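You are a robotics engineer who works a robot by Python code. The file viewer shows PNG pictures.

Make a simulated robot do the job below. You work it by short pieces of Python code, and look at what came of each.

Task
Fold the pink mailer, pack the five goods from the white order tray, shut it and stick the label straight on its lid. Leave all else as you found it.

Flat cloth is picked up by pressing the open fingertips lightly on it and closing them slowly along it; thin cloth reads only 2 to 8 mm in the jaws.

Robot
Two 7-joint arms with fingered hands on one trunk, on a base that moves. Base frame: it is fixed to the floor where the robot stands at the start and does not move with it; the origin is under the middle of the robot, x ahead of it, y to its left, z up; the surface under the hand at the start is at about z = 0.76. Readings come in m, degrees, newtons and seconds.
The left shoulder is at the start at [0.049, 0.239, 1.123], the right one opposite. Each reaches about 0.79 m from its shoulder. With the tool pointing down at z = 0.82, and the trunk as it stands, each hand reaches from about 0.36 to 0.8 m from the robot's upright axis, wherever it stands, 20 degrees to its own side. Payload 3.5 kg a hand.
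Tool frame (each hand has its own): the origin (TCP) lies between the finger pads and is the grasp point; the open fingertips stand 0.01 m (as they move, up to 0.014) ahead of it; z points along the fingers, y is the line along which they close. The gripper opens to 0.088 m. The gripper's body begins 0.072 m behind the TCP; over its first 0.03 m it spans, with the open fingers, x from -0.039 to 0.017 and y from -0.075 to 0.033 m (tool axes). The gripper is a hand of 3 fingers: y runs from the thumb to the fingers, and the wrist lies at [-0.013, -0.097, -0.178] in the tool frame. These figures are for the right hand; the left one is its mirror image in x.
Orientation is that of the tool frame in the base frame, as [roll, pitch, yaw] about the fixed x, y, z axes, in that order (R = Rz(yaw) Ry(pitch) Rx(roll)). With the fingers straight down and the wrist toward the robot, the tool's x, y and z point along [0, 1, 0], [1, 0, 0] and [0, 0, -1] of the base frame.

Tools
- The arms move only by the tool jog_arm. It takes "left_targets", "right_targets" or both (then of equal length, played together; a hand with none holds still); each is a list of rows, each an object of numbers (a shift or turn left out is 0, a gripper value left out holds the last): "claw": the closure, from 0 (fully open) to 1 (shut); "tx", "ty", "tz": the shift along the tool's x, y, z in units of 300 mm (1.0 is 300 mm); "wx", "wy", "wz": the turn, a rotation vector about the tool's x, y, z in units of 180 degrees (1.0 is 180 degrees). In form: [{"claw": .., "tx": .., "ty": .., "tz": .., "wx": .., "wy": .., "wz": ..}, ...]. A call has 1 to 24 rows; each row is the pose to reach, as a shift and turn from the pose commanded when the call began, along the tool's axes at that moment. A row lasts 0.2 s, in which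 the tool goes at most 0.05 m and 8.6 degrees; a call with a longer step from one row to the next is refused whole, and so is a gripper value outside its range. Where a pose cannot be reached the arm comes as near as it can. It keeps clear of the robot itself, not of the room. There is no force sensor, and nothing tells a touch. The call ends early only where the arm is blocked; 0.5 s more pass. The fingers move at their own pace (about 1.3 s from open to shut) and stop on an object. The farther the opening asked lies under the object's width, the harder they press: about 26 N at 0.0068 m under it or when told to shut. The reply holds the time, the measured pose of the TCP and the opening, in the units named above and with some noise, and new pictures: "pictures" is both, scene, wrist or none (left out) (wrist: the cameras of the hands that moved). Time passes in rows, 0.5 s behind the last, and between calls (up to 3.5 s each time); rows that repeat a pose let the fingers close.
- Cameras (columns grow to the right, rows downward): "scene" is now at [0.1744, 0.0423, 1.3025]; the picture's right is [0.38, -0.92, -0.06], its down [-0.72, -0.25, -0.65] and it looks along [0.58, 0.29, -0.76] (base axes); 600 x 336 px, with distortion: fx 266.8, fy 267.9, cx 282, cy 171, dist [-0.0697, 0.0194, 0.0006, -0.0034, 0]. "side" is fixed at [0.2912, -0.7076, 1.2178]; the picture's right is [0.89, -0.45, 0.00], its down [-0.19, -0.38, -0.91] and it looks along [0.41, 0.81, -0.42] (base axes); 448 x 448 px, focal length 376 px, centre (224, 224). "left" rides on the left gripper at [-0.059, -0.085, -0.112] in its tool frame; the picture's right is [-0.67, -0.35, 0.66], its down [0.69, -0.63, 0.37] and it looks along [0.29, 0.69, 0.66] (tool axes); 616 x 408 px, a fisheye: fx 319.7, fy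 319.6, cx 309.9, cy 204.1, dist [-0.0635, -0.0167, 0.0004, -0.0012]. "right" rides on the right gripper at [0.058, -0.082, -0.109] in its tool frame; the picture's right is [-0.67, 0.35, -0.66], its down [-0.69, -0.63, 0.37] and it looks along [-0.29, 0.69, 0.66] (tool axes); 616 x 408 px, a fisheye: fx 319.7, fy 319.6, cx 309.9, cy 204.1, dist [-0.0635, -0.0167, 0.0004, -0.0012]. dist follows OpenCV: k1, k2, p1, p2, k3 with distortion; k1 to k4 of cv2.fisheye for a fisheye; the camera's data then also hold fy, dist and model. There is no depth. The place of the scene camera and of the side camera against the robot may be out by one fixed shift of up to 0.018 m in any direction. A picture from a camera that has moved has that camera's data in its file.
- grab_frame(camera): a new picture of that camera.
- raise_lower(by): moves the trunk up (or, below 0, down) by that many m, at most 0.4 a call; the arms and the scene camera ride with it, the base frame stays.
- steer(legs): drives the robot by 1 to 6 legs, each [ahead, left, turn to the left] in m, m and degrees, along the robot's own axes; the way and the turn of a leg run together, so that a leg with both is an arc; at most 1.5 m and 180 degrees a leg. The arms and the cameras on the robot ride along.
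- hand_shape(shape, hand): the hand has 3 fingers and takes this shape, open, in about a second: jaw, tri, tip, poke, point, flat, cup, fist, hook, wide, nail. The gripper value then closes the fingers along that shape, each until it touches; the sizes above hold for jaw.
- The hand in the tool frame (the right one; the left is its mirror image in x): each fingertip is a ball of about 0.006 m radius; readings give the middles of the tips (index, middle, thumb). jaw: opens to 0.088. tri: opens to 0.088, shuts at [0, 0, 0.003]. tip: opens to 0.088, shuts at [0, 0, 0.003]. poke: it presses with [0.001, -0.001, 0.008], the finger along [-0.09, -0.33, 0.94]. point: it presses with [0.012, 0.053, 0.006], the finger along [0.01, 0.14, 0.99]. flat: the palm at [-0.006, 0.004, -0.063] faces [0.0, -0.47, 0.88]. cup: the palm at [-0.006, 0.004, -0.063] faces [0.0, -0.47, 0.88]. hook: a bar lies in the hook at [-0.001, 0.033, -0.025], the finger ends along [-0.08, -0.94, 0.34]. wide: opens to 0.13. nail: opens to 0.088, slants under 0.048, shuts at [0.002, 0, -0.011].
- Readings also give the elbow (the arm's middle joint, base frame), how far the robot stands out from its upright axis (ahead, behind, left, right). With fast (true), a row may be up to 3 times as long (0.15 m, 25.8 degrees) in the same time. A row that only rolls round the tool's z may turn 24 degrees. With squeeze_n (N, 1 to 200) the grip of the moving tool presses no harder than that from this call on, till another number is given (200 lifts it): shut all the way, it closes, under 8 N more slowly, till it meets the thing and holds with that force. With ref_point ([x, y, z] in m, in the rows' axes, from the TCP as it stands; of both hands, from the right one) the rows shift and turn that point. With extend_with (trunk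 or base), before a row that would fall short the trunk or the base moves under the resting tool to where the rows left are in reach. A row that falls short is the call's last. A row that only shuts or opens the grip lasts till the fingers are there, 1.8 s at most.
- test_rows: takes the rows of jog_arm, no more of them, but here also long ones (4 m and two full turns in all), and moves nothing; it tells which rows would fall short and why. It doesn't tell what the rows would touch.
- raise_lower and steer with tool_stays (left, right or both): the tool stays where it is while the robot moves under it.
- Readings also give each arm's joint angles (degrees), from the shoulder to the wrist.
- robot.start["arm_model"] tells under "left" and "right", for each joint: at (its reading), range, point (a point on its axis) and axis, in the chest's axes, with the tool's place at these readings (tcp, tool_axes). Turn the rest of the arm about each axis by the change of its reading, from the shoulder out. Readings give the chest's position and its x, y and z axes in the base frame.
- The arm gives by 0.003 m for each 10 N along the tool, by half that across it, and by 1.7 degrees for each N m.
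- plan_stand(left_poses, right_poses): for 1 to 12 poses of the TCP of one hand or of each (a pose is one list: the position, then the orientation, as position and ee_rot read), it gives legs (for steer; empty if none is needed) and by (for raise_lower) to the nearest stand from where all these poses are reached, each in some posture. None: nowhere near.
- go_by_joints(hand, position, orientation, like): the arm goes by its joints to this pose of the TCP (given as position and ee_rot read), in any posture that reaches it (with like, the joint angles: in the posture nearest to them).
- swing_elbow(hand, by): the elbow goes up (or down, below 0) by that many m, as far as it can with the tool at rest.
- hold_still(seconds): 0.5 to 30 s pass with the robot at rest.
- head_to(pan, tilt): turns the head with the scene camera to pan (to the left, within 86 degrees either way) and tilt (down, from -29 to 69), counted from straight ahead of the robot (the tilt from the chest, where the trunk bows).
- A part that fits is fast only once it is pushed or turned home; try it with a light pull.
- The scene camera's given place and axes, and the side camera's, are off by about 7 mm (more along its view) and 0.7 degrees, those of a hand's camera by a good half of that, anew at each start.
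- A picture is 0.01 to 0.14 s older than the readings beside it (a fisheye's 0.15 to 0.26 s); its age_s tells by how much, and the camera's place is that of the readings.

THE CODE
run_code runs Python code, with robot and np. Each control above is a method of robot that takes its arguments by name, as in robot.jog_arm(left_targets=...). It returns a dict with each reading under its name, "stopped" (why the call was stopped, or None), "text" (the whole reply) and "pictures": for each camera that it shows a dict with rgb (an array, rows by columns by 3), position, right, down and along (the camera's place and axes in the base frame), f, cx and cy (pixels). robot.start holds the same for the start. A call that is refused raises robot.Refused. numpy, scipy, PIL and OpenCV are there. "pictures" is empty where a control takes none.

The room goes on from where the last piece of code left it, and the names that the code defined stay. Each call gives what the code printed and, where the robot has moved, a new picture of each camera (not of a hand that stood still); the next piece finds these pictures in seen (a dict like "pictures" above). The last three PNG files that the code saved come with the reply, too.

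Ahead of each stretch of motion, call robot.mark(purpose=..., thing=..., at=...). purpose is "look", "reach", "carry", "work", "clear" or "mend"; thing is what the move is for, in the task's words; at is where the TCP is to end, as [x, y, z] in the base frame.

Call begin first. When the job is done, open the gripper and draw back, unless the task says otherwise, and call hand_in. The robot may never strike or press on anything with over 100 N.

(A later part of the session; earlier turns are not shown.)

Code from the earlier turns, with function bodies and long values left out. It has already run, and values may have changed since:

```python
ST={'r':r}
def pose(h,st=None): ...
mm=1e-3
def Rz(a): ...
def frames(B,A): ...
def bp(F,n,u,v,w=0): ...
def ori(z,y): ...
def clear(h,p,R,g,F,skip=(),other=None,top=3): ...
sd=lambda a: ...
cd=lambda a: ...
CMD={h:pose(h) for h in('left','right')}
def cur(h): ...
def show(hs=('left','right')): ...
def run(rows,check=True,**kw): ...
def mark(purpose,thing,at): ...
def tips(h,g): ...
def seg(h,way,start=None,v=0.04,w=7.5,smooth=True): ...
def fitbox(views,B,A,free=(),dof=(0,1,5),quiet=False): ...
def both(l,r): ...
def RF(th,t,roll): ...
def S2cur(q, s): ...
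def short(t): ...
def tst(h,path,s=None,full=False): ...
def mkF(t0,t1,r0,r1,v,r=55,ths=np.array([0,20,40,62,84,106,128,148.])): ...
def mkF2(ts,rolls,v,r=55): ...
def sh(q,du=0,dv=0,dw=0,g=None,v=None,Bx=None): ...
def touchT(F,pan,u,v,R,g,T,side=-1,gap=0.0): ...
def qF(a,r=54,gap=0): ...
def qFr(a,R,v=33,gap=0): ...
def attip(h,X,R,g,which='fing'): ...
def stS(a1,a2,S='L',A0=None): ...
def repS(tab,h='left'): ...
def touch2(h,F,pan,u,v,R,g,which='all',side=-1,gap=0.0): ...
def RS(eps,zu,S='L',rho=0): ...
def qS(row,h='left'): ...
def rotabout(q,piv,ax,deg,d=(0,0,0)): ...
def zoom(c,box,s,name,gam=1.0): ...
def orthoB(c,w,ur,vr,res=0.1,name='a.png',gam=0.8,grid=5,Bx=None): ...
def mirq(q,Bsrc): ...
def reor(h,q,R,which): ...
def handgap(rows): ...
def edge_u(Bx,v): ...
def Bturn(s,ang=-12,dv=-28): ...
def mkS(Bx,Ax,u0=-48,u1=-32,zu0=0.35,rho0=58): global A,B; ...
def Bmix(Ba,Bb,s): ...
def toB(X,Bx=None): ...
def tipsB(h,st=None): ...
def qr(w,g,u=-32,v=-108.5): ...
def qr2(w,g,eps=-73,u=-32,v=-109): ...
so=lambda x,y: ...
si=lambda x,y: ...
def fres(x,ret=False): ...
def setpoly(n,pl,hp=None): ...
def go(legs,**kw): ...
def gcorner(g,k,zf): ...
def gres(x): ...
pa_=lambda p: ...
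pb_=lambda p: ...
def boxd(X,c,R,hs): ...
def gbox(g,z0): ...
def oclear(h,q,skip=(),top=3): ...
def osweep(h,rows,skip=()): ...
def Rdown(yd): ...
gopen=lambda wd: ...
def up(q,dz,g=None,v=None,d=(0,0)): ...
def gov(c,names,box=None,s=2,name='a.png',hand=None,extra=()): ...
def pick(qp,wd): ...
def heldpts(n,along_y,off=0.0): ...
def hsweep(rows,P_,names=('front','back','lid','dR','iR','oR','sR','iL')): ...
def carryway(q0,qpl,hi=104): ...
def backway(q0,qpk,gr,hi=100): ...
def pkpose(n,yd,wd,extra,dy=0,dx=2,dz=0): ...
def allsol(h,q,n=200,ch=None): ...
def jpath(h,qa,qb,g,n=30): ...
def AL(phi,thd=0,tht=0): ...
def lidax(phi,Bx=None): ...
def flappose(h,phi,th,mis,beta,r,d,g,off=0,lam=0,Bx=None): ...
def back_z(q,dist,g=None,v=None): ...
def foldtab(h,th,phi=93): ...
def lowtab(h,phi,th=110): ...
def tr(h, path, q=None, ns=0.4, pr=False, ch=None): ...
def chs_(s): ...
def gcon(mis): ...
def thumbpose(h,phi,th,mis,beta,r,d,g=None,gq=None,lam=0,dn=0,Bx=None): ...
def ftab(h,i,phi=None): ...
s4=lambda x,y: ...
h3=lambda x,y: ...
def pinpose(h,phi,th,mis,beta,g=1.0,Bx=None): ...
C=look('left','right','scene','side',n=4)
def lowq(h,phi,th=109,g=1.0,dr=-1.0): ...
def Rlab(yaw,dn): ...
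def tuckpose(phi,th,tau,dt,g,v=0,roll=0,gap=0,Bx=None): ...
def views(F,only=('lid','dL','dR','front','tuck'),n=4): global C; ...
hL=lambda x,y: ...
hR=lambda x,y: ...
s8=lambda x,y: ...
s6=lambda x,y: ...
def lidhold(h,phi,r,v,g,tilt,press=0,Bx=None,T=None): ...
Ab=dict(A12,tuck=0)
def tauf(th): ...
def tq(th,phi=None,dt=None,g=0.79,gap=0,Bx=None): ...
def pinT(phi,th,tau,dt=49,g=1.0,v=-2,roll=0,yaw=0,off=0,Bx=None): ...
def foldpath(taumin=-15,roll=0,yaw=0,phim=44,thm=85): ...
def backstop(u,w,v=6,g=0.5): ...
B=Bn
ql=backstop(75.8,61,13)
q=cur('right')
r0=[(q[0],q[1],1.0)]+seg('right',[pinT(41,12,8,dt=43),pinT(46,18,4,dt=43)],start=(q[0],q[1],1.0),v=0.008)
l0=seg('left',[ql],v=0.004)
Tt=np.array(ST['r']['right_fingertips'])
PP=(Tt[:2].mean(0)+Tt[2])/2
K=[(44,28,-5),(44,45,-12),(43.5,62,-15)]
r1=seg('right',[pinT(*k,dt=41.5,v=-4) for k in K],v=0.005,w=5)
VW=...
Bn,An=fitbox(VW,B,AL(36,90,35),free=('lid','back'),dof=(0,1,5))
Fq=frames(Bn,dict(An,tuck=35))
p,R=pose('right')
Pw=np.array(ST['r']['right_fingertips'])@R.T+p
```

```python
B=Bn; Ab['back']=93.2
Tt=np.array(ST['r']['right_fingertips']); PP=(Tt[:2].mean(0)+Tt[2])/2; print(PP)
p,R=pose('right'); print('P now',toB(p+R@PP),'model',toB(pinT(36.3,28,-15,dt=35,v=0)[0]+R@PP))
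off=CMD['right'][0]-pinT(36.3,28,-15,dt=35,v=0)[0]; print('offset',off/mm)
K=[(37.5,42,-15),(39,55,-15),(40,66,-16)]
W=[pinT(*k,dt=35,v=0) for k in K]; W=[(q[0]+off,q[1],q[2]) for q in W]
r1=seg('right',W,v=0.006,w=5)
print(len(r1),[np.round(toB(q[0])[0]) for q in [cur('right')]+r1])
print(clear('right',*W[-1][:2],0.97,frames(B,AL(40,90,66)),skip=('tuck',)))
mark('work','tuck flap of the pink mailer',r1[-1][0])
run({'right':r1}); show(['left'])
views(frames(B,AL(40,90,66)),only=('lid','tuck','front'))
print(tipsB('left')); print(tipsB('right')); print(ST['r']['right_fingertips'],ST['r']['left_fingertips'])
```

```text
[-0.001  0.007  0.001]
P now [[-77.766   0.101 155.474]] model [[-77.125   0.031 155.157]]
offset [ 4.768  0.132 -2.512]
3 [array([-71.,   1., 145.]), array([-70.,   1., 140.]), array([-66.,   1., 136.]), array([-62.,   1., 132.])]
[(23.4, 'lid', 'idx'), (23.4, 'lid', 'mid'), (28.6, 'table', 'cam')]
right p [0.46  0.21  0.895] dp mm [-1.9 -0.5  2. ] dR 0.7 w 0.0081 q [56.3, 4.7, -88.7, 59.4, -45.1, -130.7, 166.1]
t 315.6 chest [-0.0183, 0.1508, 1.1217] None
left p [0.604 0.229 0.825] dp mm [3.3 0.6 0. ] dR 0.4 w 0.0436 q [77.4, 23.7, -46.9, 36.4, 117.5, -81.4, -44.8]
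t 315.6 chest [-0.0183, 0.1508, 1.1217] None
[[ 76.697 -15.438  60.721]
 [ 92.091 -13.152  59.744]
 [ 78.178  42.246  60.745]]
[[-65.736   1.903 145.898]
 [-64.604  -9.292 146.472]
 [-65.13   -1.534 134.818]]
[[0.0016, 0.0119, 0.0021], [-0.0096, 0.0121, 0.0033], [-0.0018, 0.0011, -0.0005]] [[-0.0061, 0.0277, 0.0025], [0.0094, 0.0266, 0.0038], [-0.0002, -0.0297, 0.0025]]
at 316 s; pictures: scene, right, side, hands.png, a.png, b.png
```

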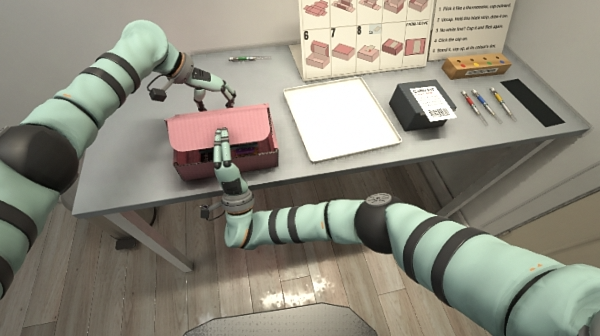

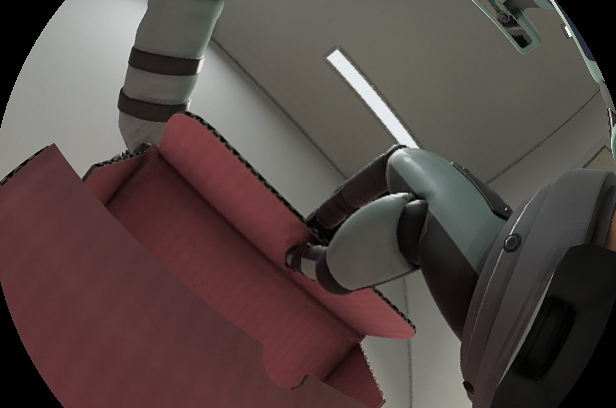

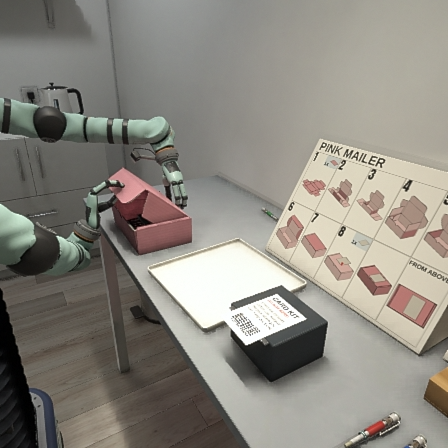

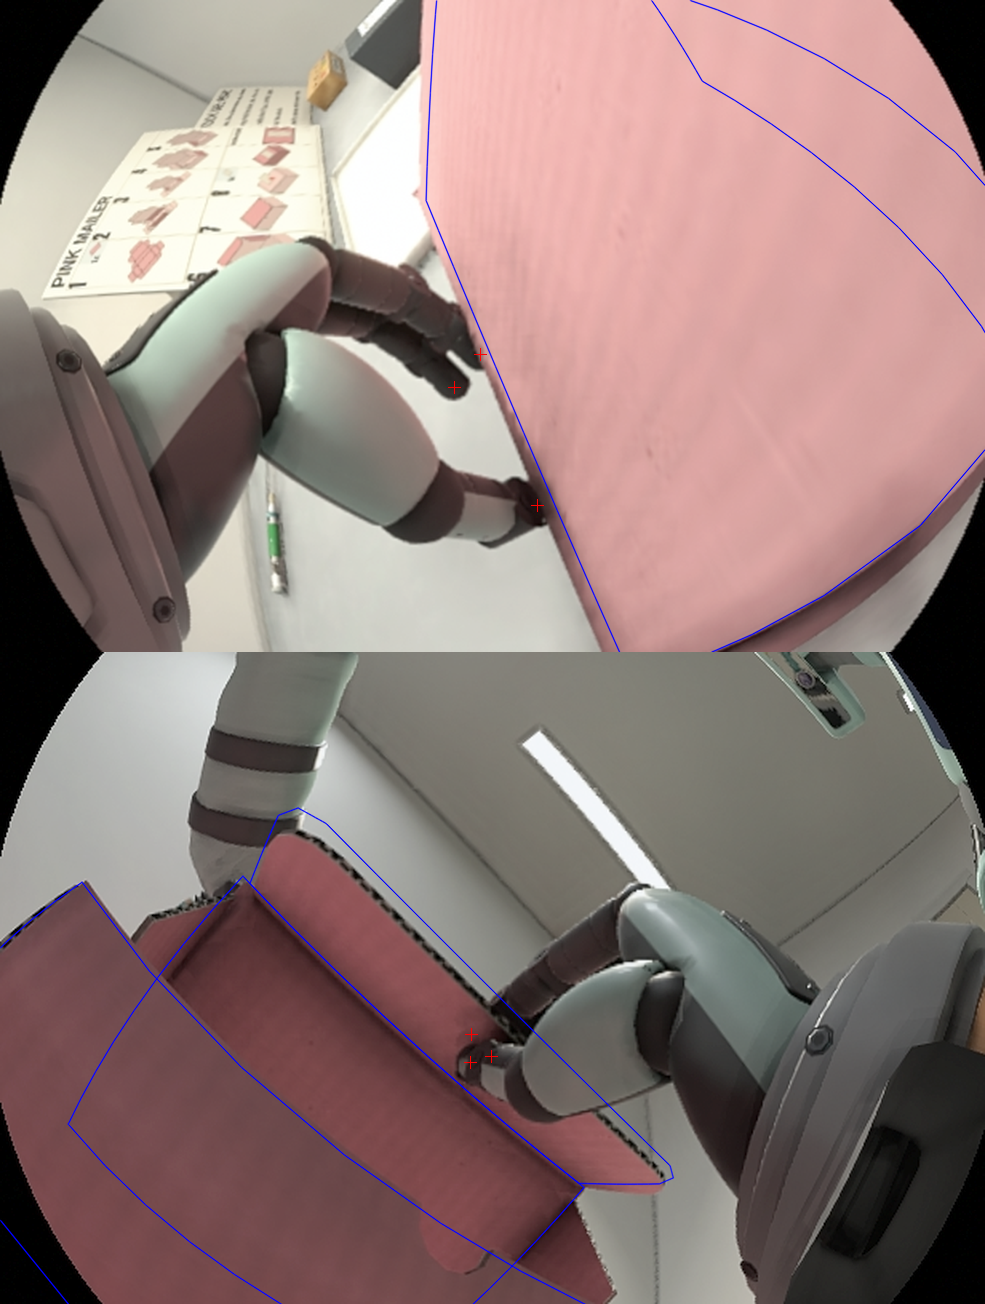

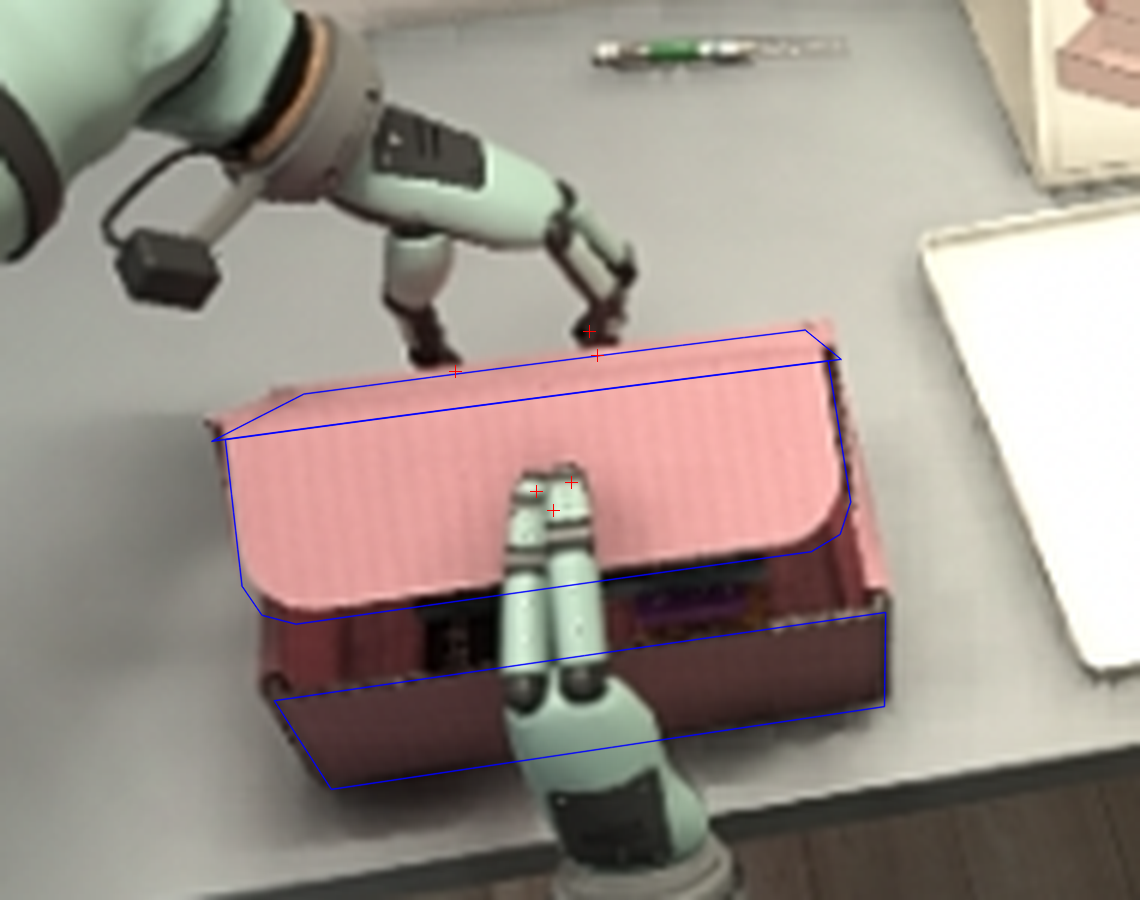

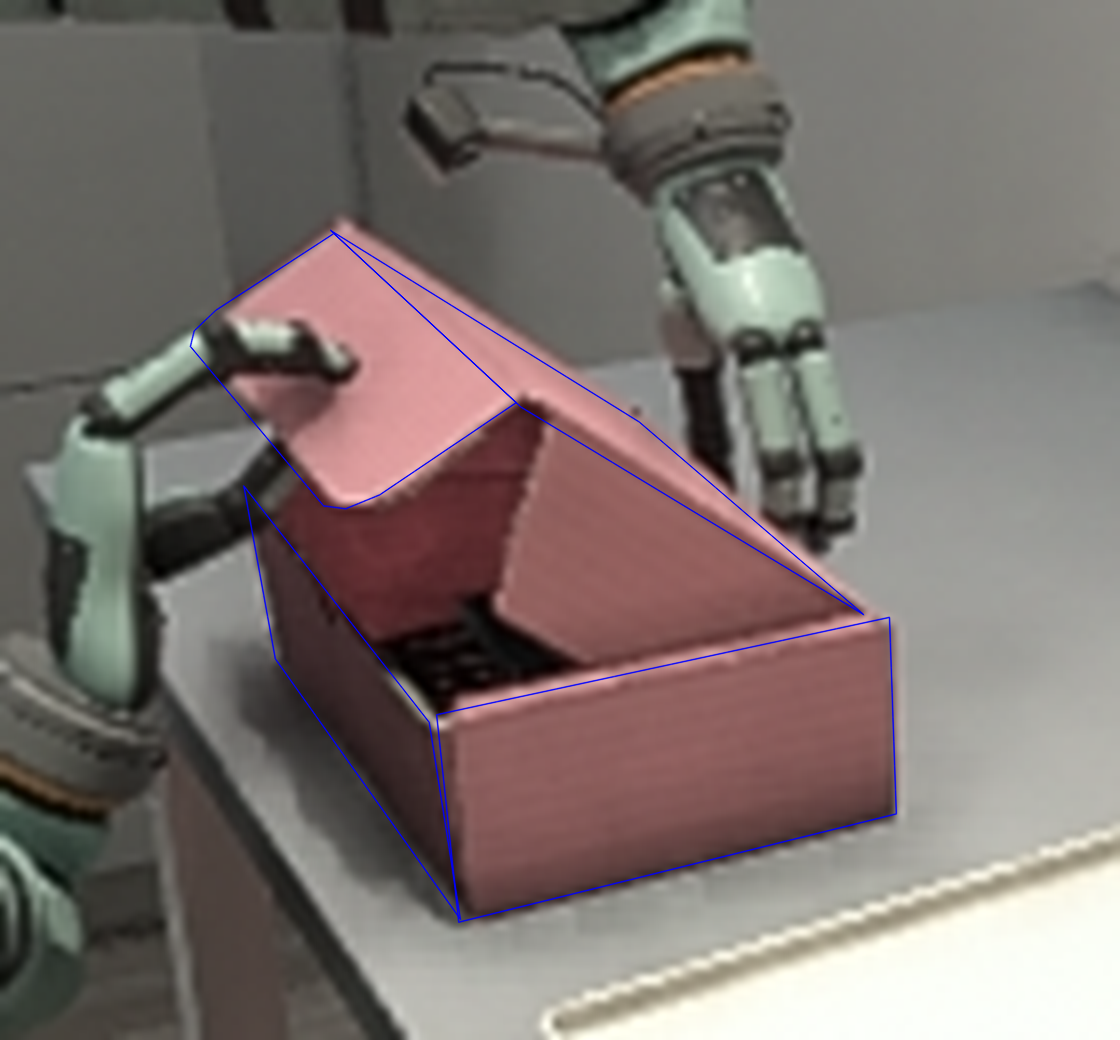

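```python
VW=[(C['right'],{('lid',278.7,100.2):hR(240,880),('front',-140,108):hR(84,884)}),
    (C['side'],{('lid',278.7,-100.2):s8(528,398),('lid',278.7,100.2):s8(343,220),('lid',141.1,-100.2):s8(866,610),('base',-73.3,-109.5):s8(464,915),('base',73.3,-109.5):s8(892,816)}),
    (C['scene'],{('lid',278.7,100.2):s6(208,423),('front',-140,-108):s6(882,606),('front',-140,108):s6(266,690)})]
Bn,An=fitbox(VW,B,AL(41,90,72),free=('lid',),dof=(0,1,5))
phi0=180-An['back']-An['lid']; print('phi',phi0)
p,R=pose('right'); Pw=np.array(ST['r']['right_fingertips'])@R.T+p
for th in (68,72):
    Fq=frames(Bn,dict(An,tuck=th)); print(th,((Pw-Fq['tuck'][0])@Fq['tuck'][1]/mm-[278.7,0,0]).round(1))
def faceT(phi,th,tau,dt,g,v=-1,gap=-2.5,Bx=None):
    Bx=Bx or B; Fq=frames(Bx,AL(phi,90,th)); X=bp(Fq,'tuck',278.7+dt,v)-Fq['tuck'][1][:,2]*(7.25+gap)*mm
    R=Bx[1]@ori((cd(tau),0,-sd(tau)),(sd(tau),0,cd(tau)))
    return attip('right',X,R,g,'fing')
KC=[(43,91,-13,32.5,0.68),(42,96,-4,31,0.56),(39,101,8,29,0.46),(34,105,20,27,0.42),(28,107,27,26,0.42),(22,106,30,25,0.42),(16,102,30,25,0.42)]
for k in KC:
    q=faceT(*k); Fq=frames(B,AL(k[0],90,k[1])); 
    print(k,np.round(toB(q[0])[0]),'edge',np.round(toB(bp(Fq,'tuck',340.3,0))[0]),[c for c in clear('right',*q,Fq,top=8) if not(c[1]=='tuck' and c[2] in('idx','mid'))][:3])
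print(tst('right',[faceT(*k) for k in KC]))
```

```text
box [0.526 0.213 0.761] rpy [0.  0.  2.6] {'back': 93.2, 'lid': 45.2, 'ebL': 90.0, 'ebR': 90.0, 'oL': 90.0, 'front': 87.4, 'efL': 90.0, 'efR': 90.0, 'sL': 90.0, 'iL': 90.0, 'oR': 90.0, 'sR': 90.0, 'iR': 90.0, 'dL': 90.0, 'dR': 90.0, 'tuck': 72.0} res [0.8 3.2 0.7 0.3 0.4 0.7 1.  0.5 0.7 1.6]
phi 41.62763591756762
68 [[ 35.7   1.   -1.9]
 [ 34.4 -10.2  -1.9]
 [ 40.1  -2.4   8.3]]
72 [[ 35.5   1.   -4.4]
 [ 34.2 -10.2  -4.3]
 [ 40.6  -2.4   5.5]]
(43, 91, -13, 32.5, 0.68) [-56.   1. 121.] edge [-73.  -0. 117.] [(11.3, 'tuck', 'thb'), (17.7, 'front', 'thb'), (25.2, 'table', 'cam')]
(42, 96, -4, 31, 0.56) [-57.   1. 113.] edge [-70.  -0. 111.] [(10.6, 'front', 'thb'), (14.7, 'tuck', 'thb'), (24.3, 'lid', 'mid')]
(39, 101, 8, 29, 0.46) [-63.   1. 103.] edge [-67.  -0. 101.] [(-0.1, 'front', 'thb'), (18.8, 'tuck', 'thb'), (22.2, 'lid', 'mid')]
(34, 105, 20, 27, 0.42) [-72.   1.  93.] edge [-66.   0.  87.] [(-0.7, 'front', 'thb'), (17.6, 'lid', 'mid'), (20.9, 'lid', 'idx')]
(28, 107, 27, 26, 0.42) [-79.   1.  82.] edge [-65.   0.  73.] [(10.5, 'front', 'thb'), (12.6, 'lid', 'mid'), (19.7, 'lid', 'idx')]
(22, 106, 30, 25, 0.42) [-84.   1.  70.] edge [-65.   0.  59.] [(9.7, 'lid', 'mid'), (17.7, 'front', 'thb'), (17.7, 'lid', 'idx')]
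(16, 102, 30, 25, 0.42) [-88.   1.  56.] edge [-68.   0.  45.] [(8.2, 'front', 'idx'), (8.7, 'front', 'mid'), (9.1, 'lid', 'mid')]
OK
at 316 s; pictures: scene, side
```

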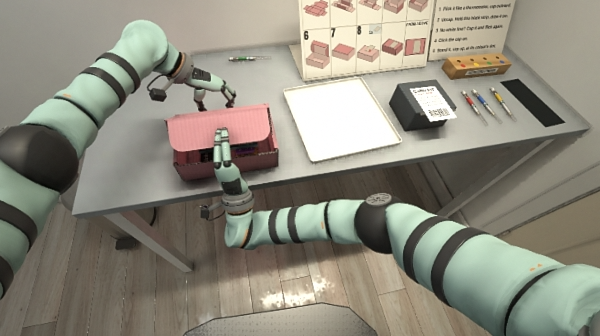

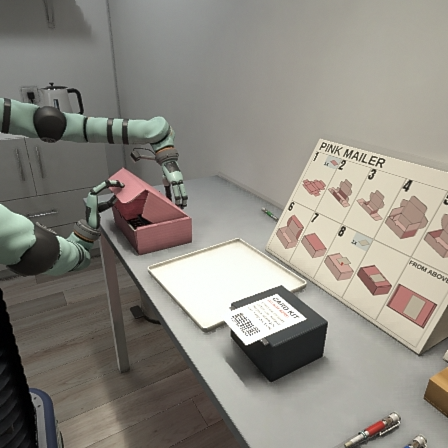

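```python
B=Bn
Tt=np.array(ST['r']['right_fingertips']); PP=(Tt[:2].mean(0)+Tt[2])/2; print(PP)
off=CMD['right'][0]-pinT(41.6,73,-16,dt=37.7,v=-3)[0]; print('offset',off/mm)
WA=[pinT(42.3,81,-16,dt=37.7,v=-3),pinT(43,89,-16,dt=37.7,v=-3)]; WA=[(q[0]+off,q[1],q[2]) for q in WA]
KC=[(43,92,-14,33,0.68),(43,95,-4,31.5,0.59),(42.5,98,10,30,0.55),(41,101,22,28.5,0.53),(36,104,30,27,0.52),(31,106,33,26.5,0.52)]
WB=[faceT(*k,v=-4) for k in KC]
for q in WA: print(np.round(toB(q[0])[0],1), 'fing',np.round(toB(q[0]+q[1]@Tt[:2].mean(0))[0],1))
for k,q in zip(KC,WB):
    Fq=frames(B,AL(k[0],90,k[1])); 
    print(k,np.round(toB(q[0])[0]),'fing',np.round(toB(q[0]+q[1]@tips('right',q[2])[:2].mean(0))[0],1),'edge',np.round(toB(bp(Fq,'tuck',340.3,0))[0]),[c for c in clear('right',*q,Fq,top=8) if not(c[1]=='tuck' and c[2] in('idx','mid'))][:2])
```

```text
[-0.003  0.007  0.001]
offset [ 1.969  0.008 -1.89 ]
[-60.   -0.2 129.2] fing [-60.7  -4.2 141.5]
[-55.6  -0.2 126.9] fing [-56.3  -4.2 139.2]
(43, 92, -14, 33, 0.68) [-55.  -2. 121.] fing [-57.4  -4.  140.7] edge [-73.   0. 116.] [(11.7, 'tuck', 'thb'), (16.2, 'front', 'thb')]
(43, 95, -4, 31.5, 0.59) [-56.  -2. 117.] fing [-55.3  -4.  140.6] edge [-70.   0. 114.] [(13.3, 'tuck', 'thb'), (15.0, 'front', 'thb')]
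(42.5, 98, 10, 30, 0.55) [-61.  -2. 115.] fing [-53.8  -4.  139.6] edge [-68.   0. 111.] [(12.8, 'tuck', 'thb'), (15.5, 'front', 'thb')]
(41, 101, 22, 28.5, 0.53) [-66.  -2. 113.] fing [-53.7  -4.  136.6] edge [-66.   0. 106.] [(12.7, 'front', 'thb'), (13.4, 'tuck', 'thb')]
(36, 104, 30, 27, 0.52) [-73.  -2. 104.] fing [-57.3  -4.  126.3] edge [-66.   0.  92.] [(8.6, 'front', 'thb'), (14.6, 'lid', 'mid')]
(31, 106, 33, 26.5, 0.52) [-78.  -2.  94.] fing [-60.9  -4.  115.2] edge [-65.  -0.  80.] [(9.1, 'front', 'thb'), (11.4, 'lid', 'mid')]
at 316 s; pictures: none, as the robot has not moved
```

```python
WB=[faceT(*k,v=-4,gap=-3.2) for k in KC[:5]]
rA=seg('right',WA,v=0.005,w=5)
rel=[WB[0],WB[0]]
rB=seg('right',WB[1:],start=WB[0],v=0.012,w=7)
print(len(rA),len(rB))
mark('work','tuck flap of the pink mailer',rB[-1][0])
run({'right':rA+rel+rB}); show(['left'])
views(frames(B,AL(36,90,104)),only=('lid','tuck','front'))
print(tipsB('left')); print(tipsB('right')); print(ST['r']['right_fingertips'],ST['r']['left_fingertips'])
```

```text
2 11
right p [0.451 0.208 0.867] dp mm [-2.1 -0.1  1.5] dR 0.5 w 0.0413 q [56.0, 15.7, -82.1, 99.1, -14.0, -113.5, 130.9]
t 319.2 chest [-0.0205, 0.1525, 1.122] None
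left p [0.602 0.23  0.823] dp mm [ 1.5  1.7 -1.2] dR 0.4 w 0.0433 q [77.2, 23.8, -46.9, 36.9, 117.5, -81.4, -44.6]
t 319.2 chest [-0.0205, 0.1525, 1.122] None
[[ 74.404 -14.841  59.497]
 [ 88.897 -12.63   58.574]
 [ 75.121  41.277  59.198]]
[[-59.404   3.904 125.904]
 [-58.574 -10.791 126.984]
 [-85.933  -2.275  79.928]]
[[0.0058, 0.0252, 0.0032], [-0.0089, 0.0265, 0.0033], [-0.0002, -0.0279, 0.0029]] [[-0.0052, 0.0277, 0.0026], [0.0094, 0.0266, 0.0038], [-0.0002, -0.0282, 0.0028]]
at 319 s; pictures: scene, right, side, hands.png, a.png, b.png
```

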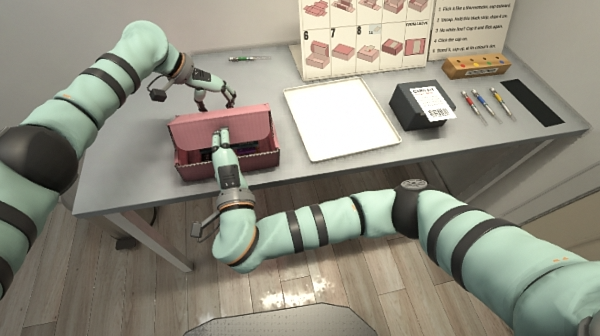

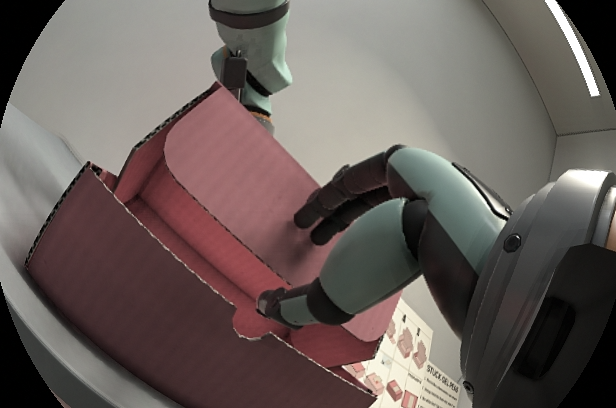

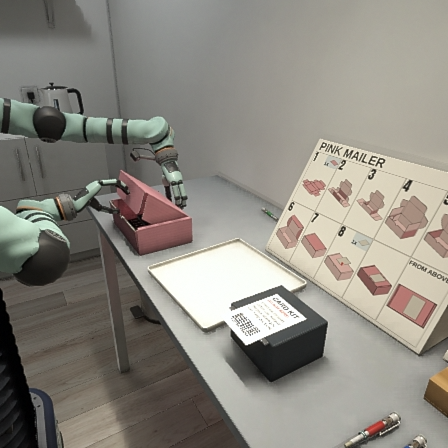

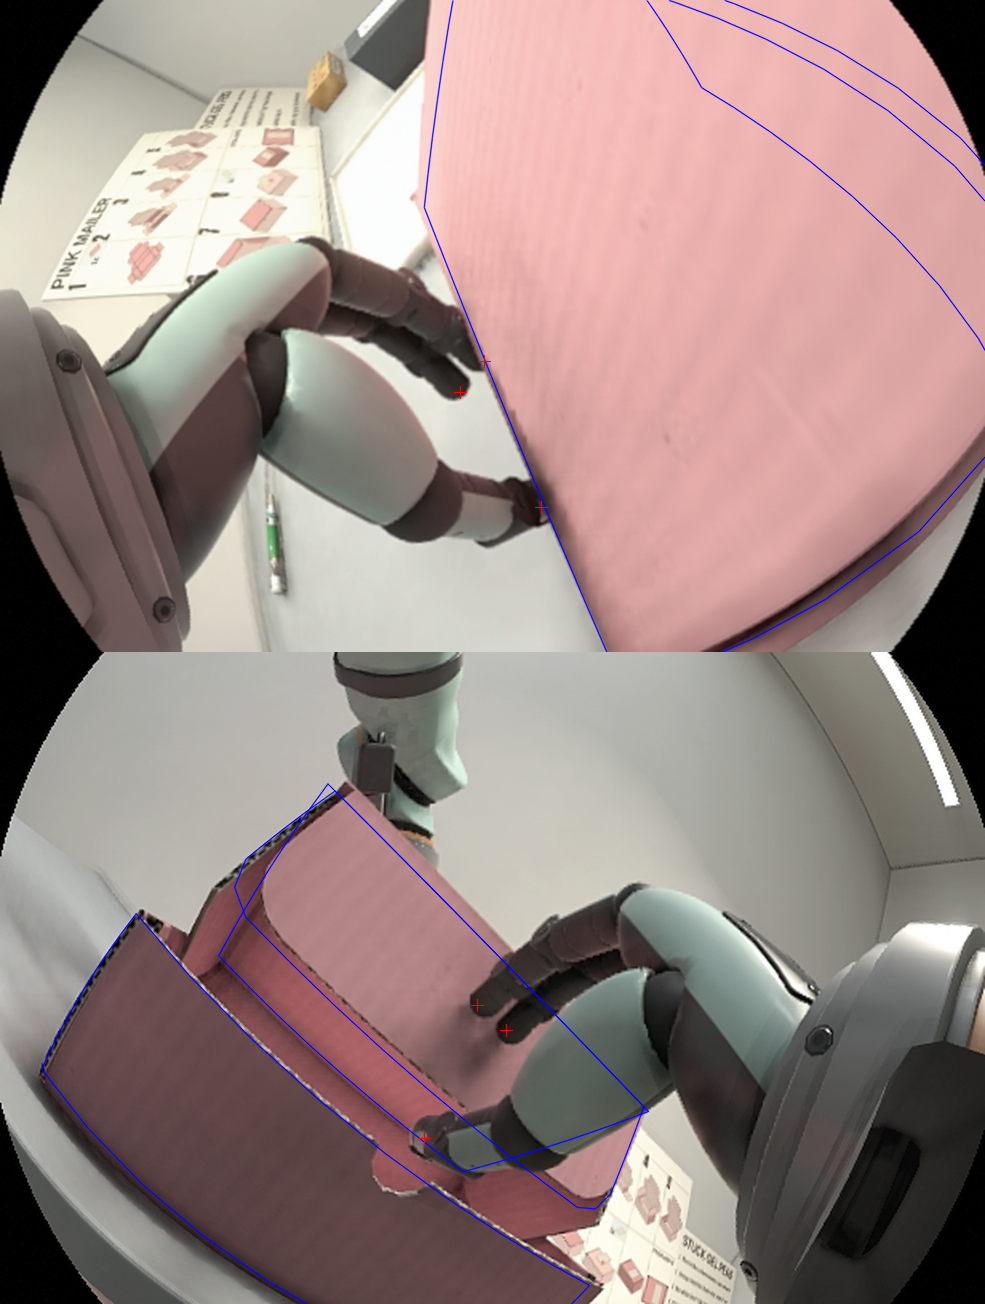

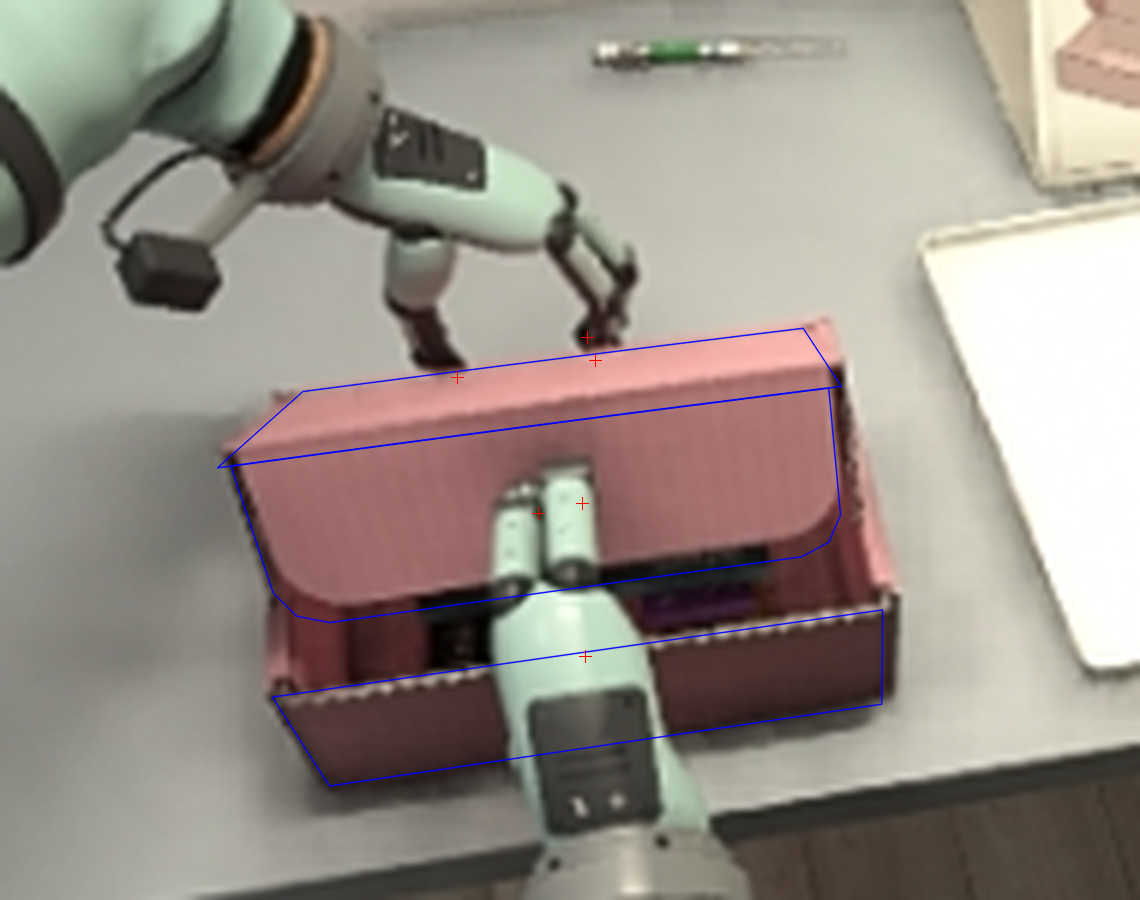

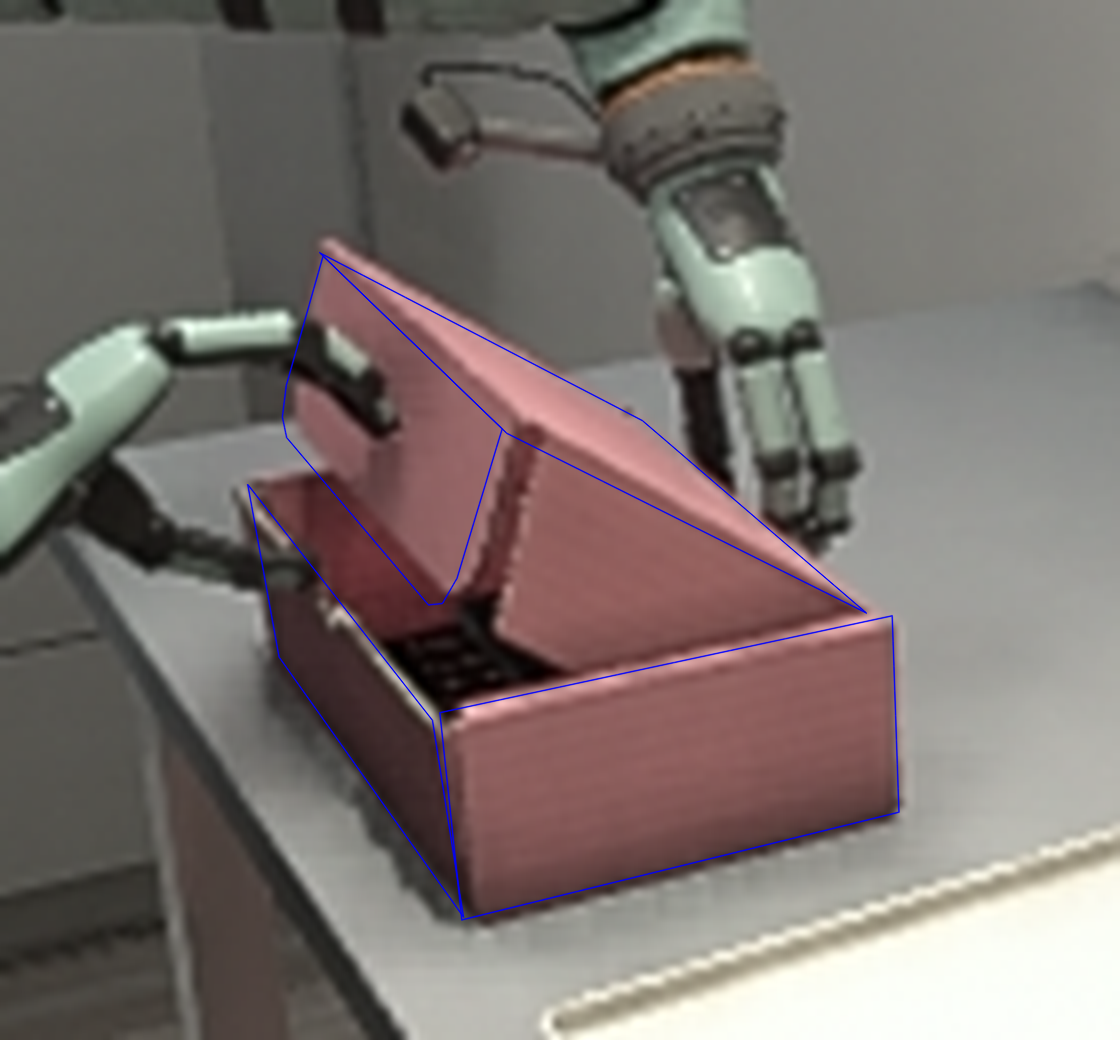

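```python
VW=[(C['right'],{('lid',278.7,100.2):hR(345,786),('front',-140,108):hR(141,914),('front',-140,-108):hR(601,1287)}),
    (C['side'],{('lid',278.7,-100.2):s8(524,428),('lid',278.7,100.2):s8(328,242),('lid',141.1,-100.2):s8(868,612),('base',-73.3,-109.5):s8(470,919),('base',73.3,-109.5):s8(897,815)}),
    (C['scene'],{('lid',278.7,100.2):s6(222,450),('front',-140,-108):s6(893,606),('front',-140,108):s6(276,698)})]
Bn,An=fitbox(VW,B,AL(38,90,104),free=('lid',),dof=(0,1,5))
phi0=180-An['back']-An['lid']; print('phi',phi0)
p,R=pose('right'); Pw=np.array(ST['r']['right_fingertips'])@R.T+p
for th in (100,104):
    Fq=frames(Bn,dict(An,tuck=th)); print(th,((Pw-Fq['tuck'][0])@Fq['tuck'][1]/mm-[278.7,0,0]).round(1))
views(frames(Bn,dict(An,tuck=102)),only=('lid','tuck','front'))
```

```text
box [0.525 0.21  0.761] rpy [0.  0.  2.8] {'back': 93.2, 'lid': 48.1, 'ebL': 90.0, 'ebR': 90.0, 'oL': 90.0, 'front': 87.4, 'efL': 90.0, 'efR': 90.0, 'sL': 90.0, 'iL': 90.0, 'oR': 90.0, 'sR': 90.0, 'iR': 90.0, 'dL': 90.0, 'dR': 90.0, 'tuck': 104.0} res [1.8 4.5 3.9 1.3 0.3 0.6 1.1 0.6 0.3 0.6 1.1]
phi 38.69361478443993
100 [[34.7  7.4 -3.4]
 [33.3 -7.3 -3.2]
 [87.7  1.3 -4.6]]
104 [[ 34.3   7.4  -5.8]
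 [ 33.   -7.3  -5.5]
 [ 87.2   1.3 -10.7]]
at 319 s; pictures: hands.png, a.png, b.png
```

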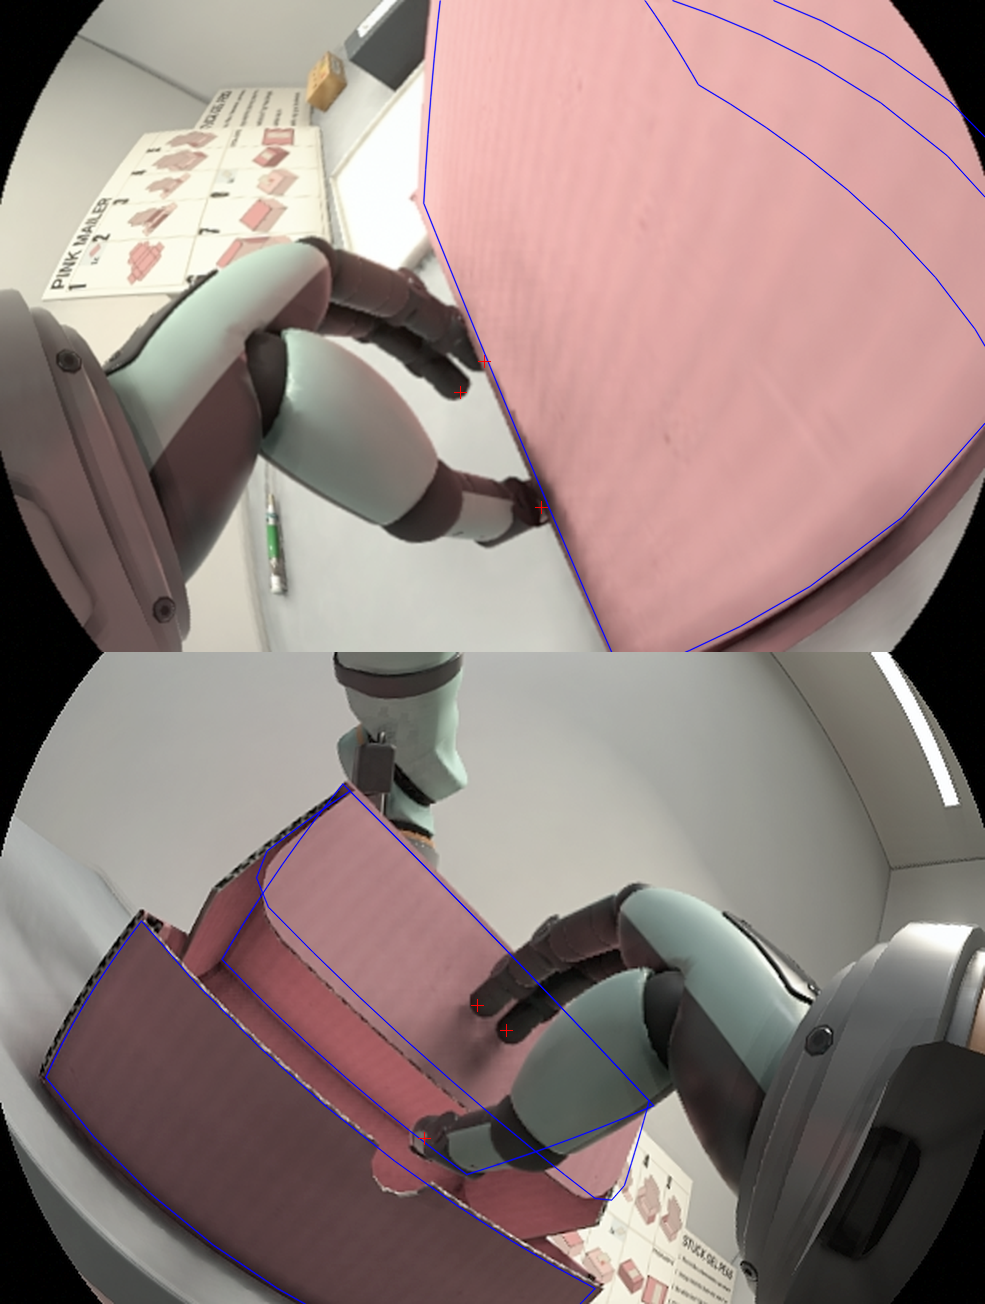

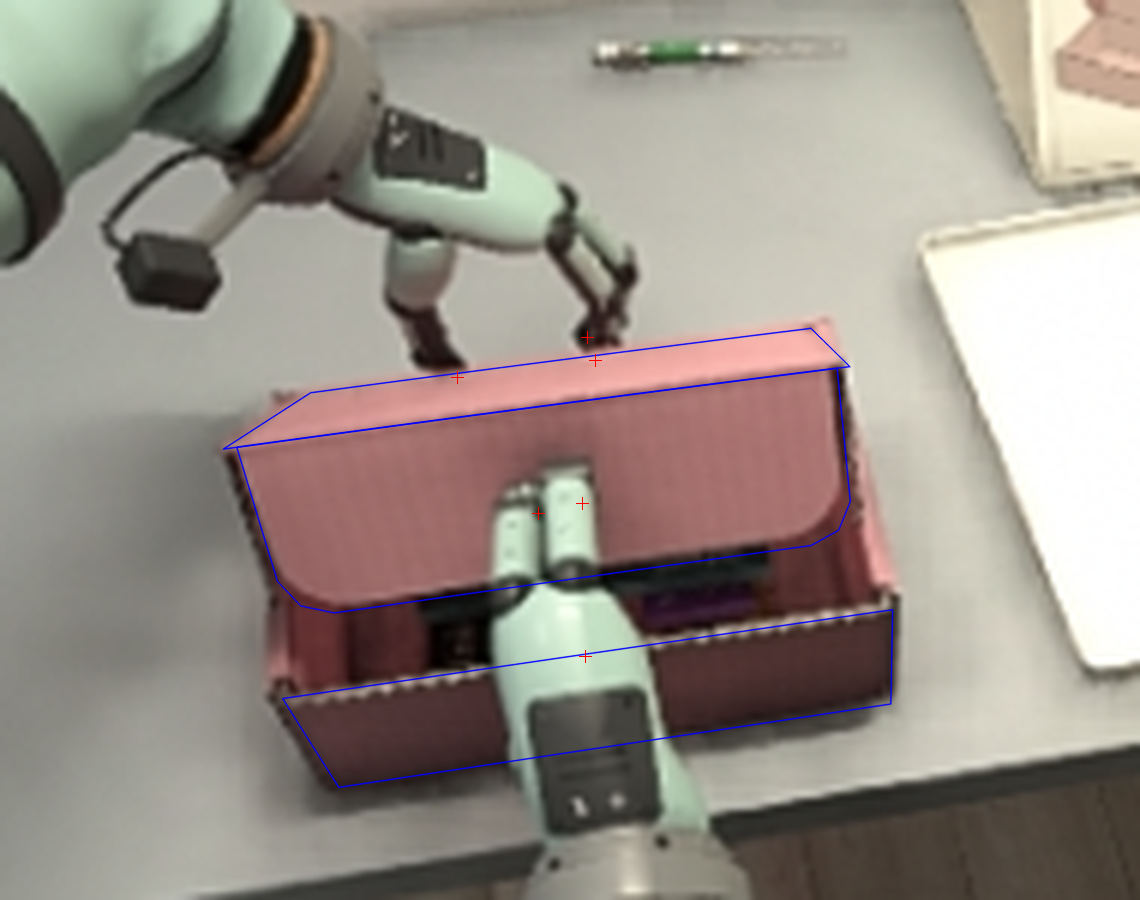

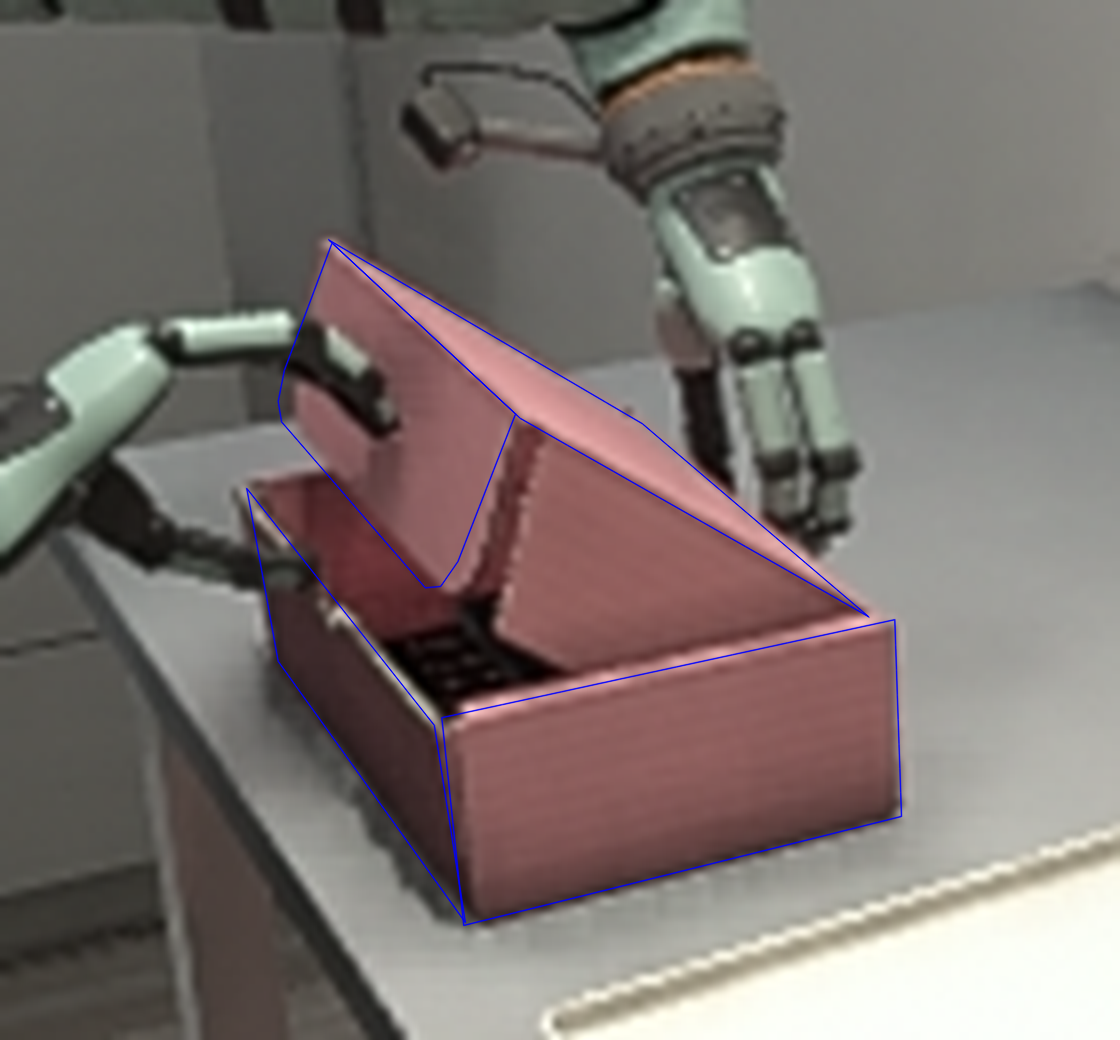

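```python
B=Bn
q0=faceT(38.3,105,30,33.3,0.52,v=0,gap=-1); off=CMD['right'][0]-q0[0]; print('off',off/mm)
KD=[(34,105,33,32.5),(29,105,37,31.5)]
WD=[faceT(*k,0.52,v=0,gap=-1) for k in KD]; WD=[(q[0]+off,q[1],q[2]) for q in WD]
for k,q in zip(KD,WD):
    Fq=frames(B,AL(k[0],90,k[1])); print(k,'edge',np.round(toB(bp(Fq,'tuck',340.3,0))[0]),[c for c in clear('right',*q,Fq,top=8) if not(c[1]=='tuck' and c[2] in('idx','mid'))][:2])
r1=seg('right',WD,v=0.008,w=5); print(len(r1))
mark('work','tuck flap of the pink mailer',r1[-1][0])
run({'right':r1}); show(['left'])
views(frames(B,AL(29,90,105)),only=('lid','tuck','front'))
print(tipsB('right'))
```

```text
off [ 2.615 -0.315  0.194]
(34, 105, 33, 32.5) edge [-66.  -0.  87.] [(8.1, 'front', 'thb'), (15.6, 'lid', 'mid')]
(29, 105, 37, 31.5) edge [-67.  -0.  76.] [(12.5, 'lid', 'mid'), (14.3, 'front', 'thb')]
4
right p [0.443 0.208 0.848] dp mm [-0.5  0.8  0.4] dR 0.5 w 0.0424 q [54.5, 15.7, -81.1, 101.1, -8.7, -113.2, 128.8]
t 320.4 chest [-0.0194, 0.1535, 1.1229] None
left p [0.603 0.23  0.823] dp mm [ 1.7  1.9 -1.4] dR 0.4 w 0.0433 q [77.1, 23.7, -46.9, 36.7, 117.5, -81.3, -44.7]
t 320.4 chest [-0.0194, 0.1535, 1.1229] None
[[-63.272   6.458 106.893]
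 [-63.247  -6.444 106.438]
 [-96.018   2.047  62.973]]
at 320 s; pictures: scene, right, side, hands.png, a.png, b.png
```

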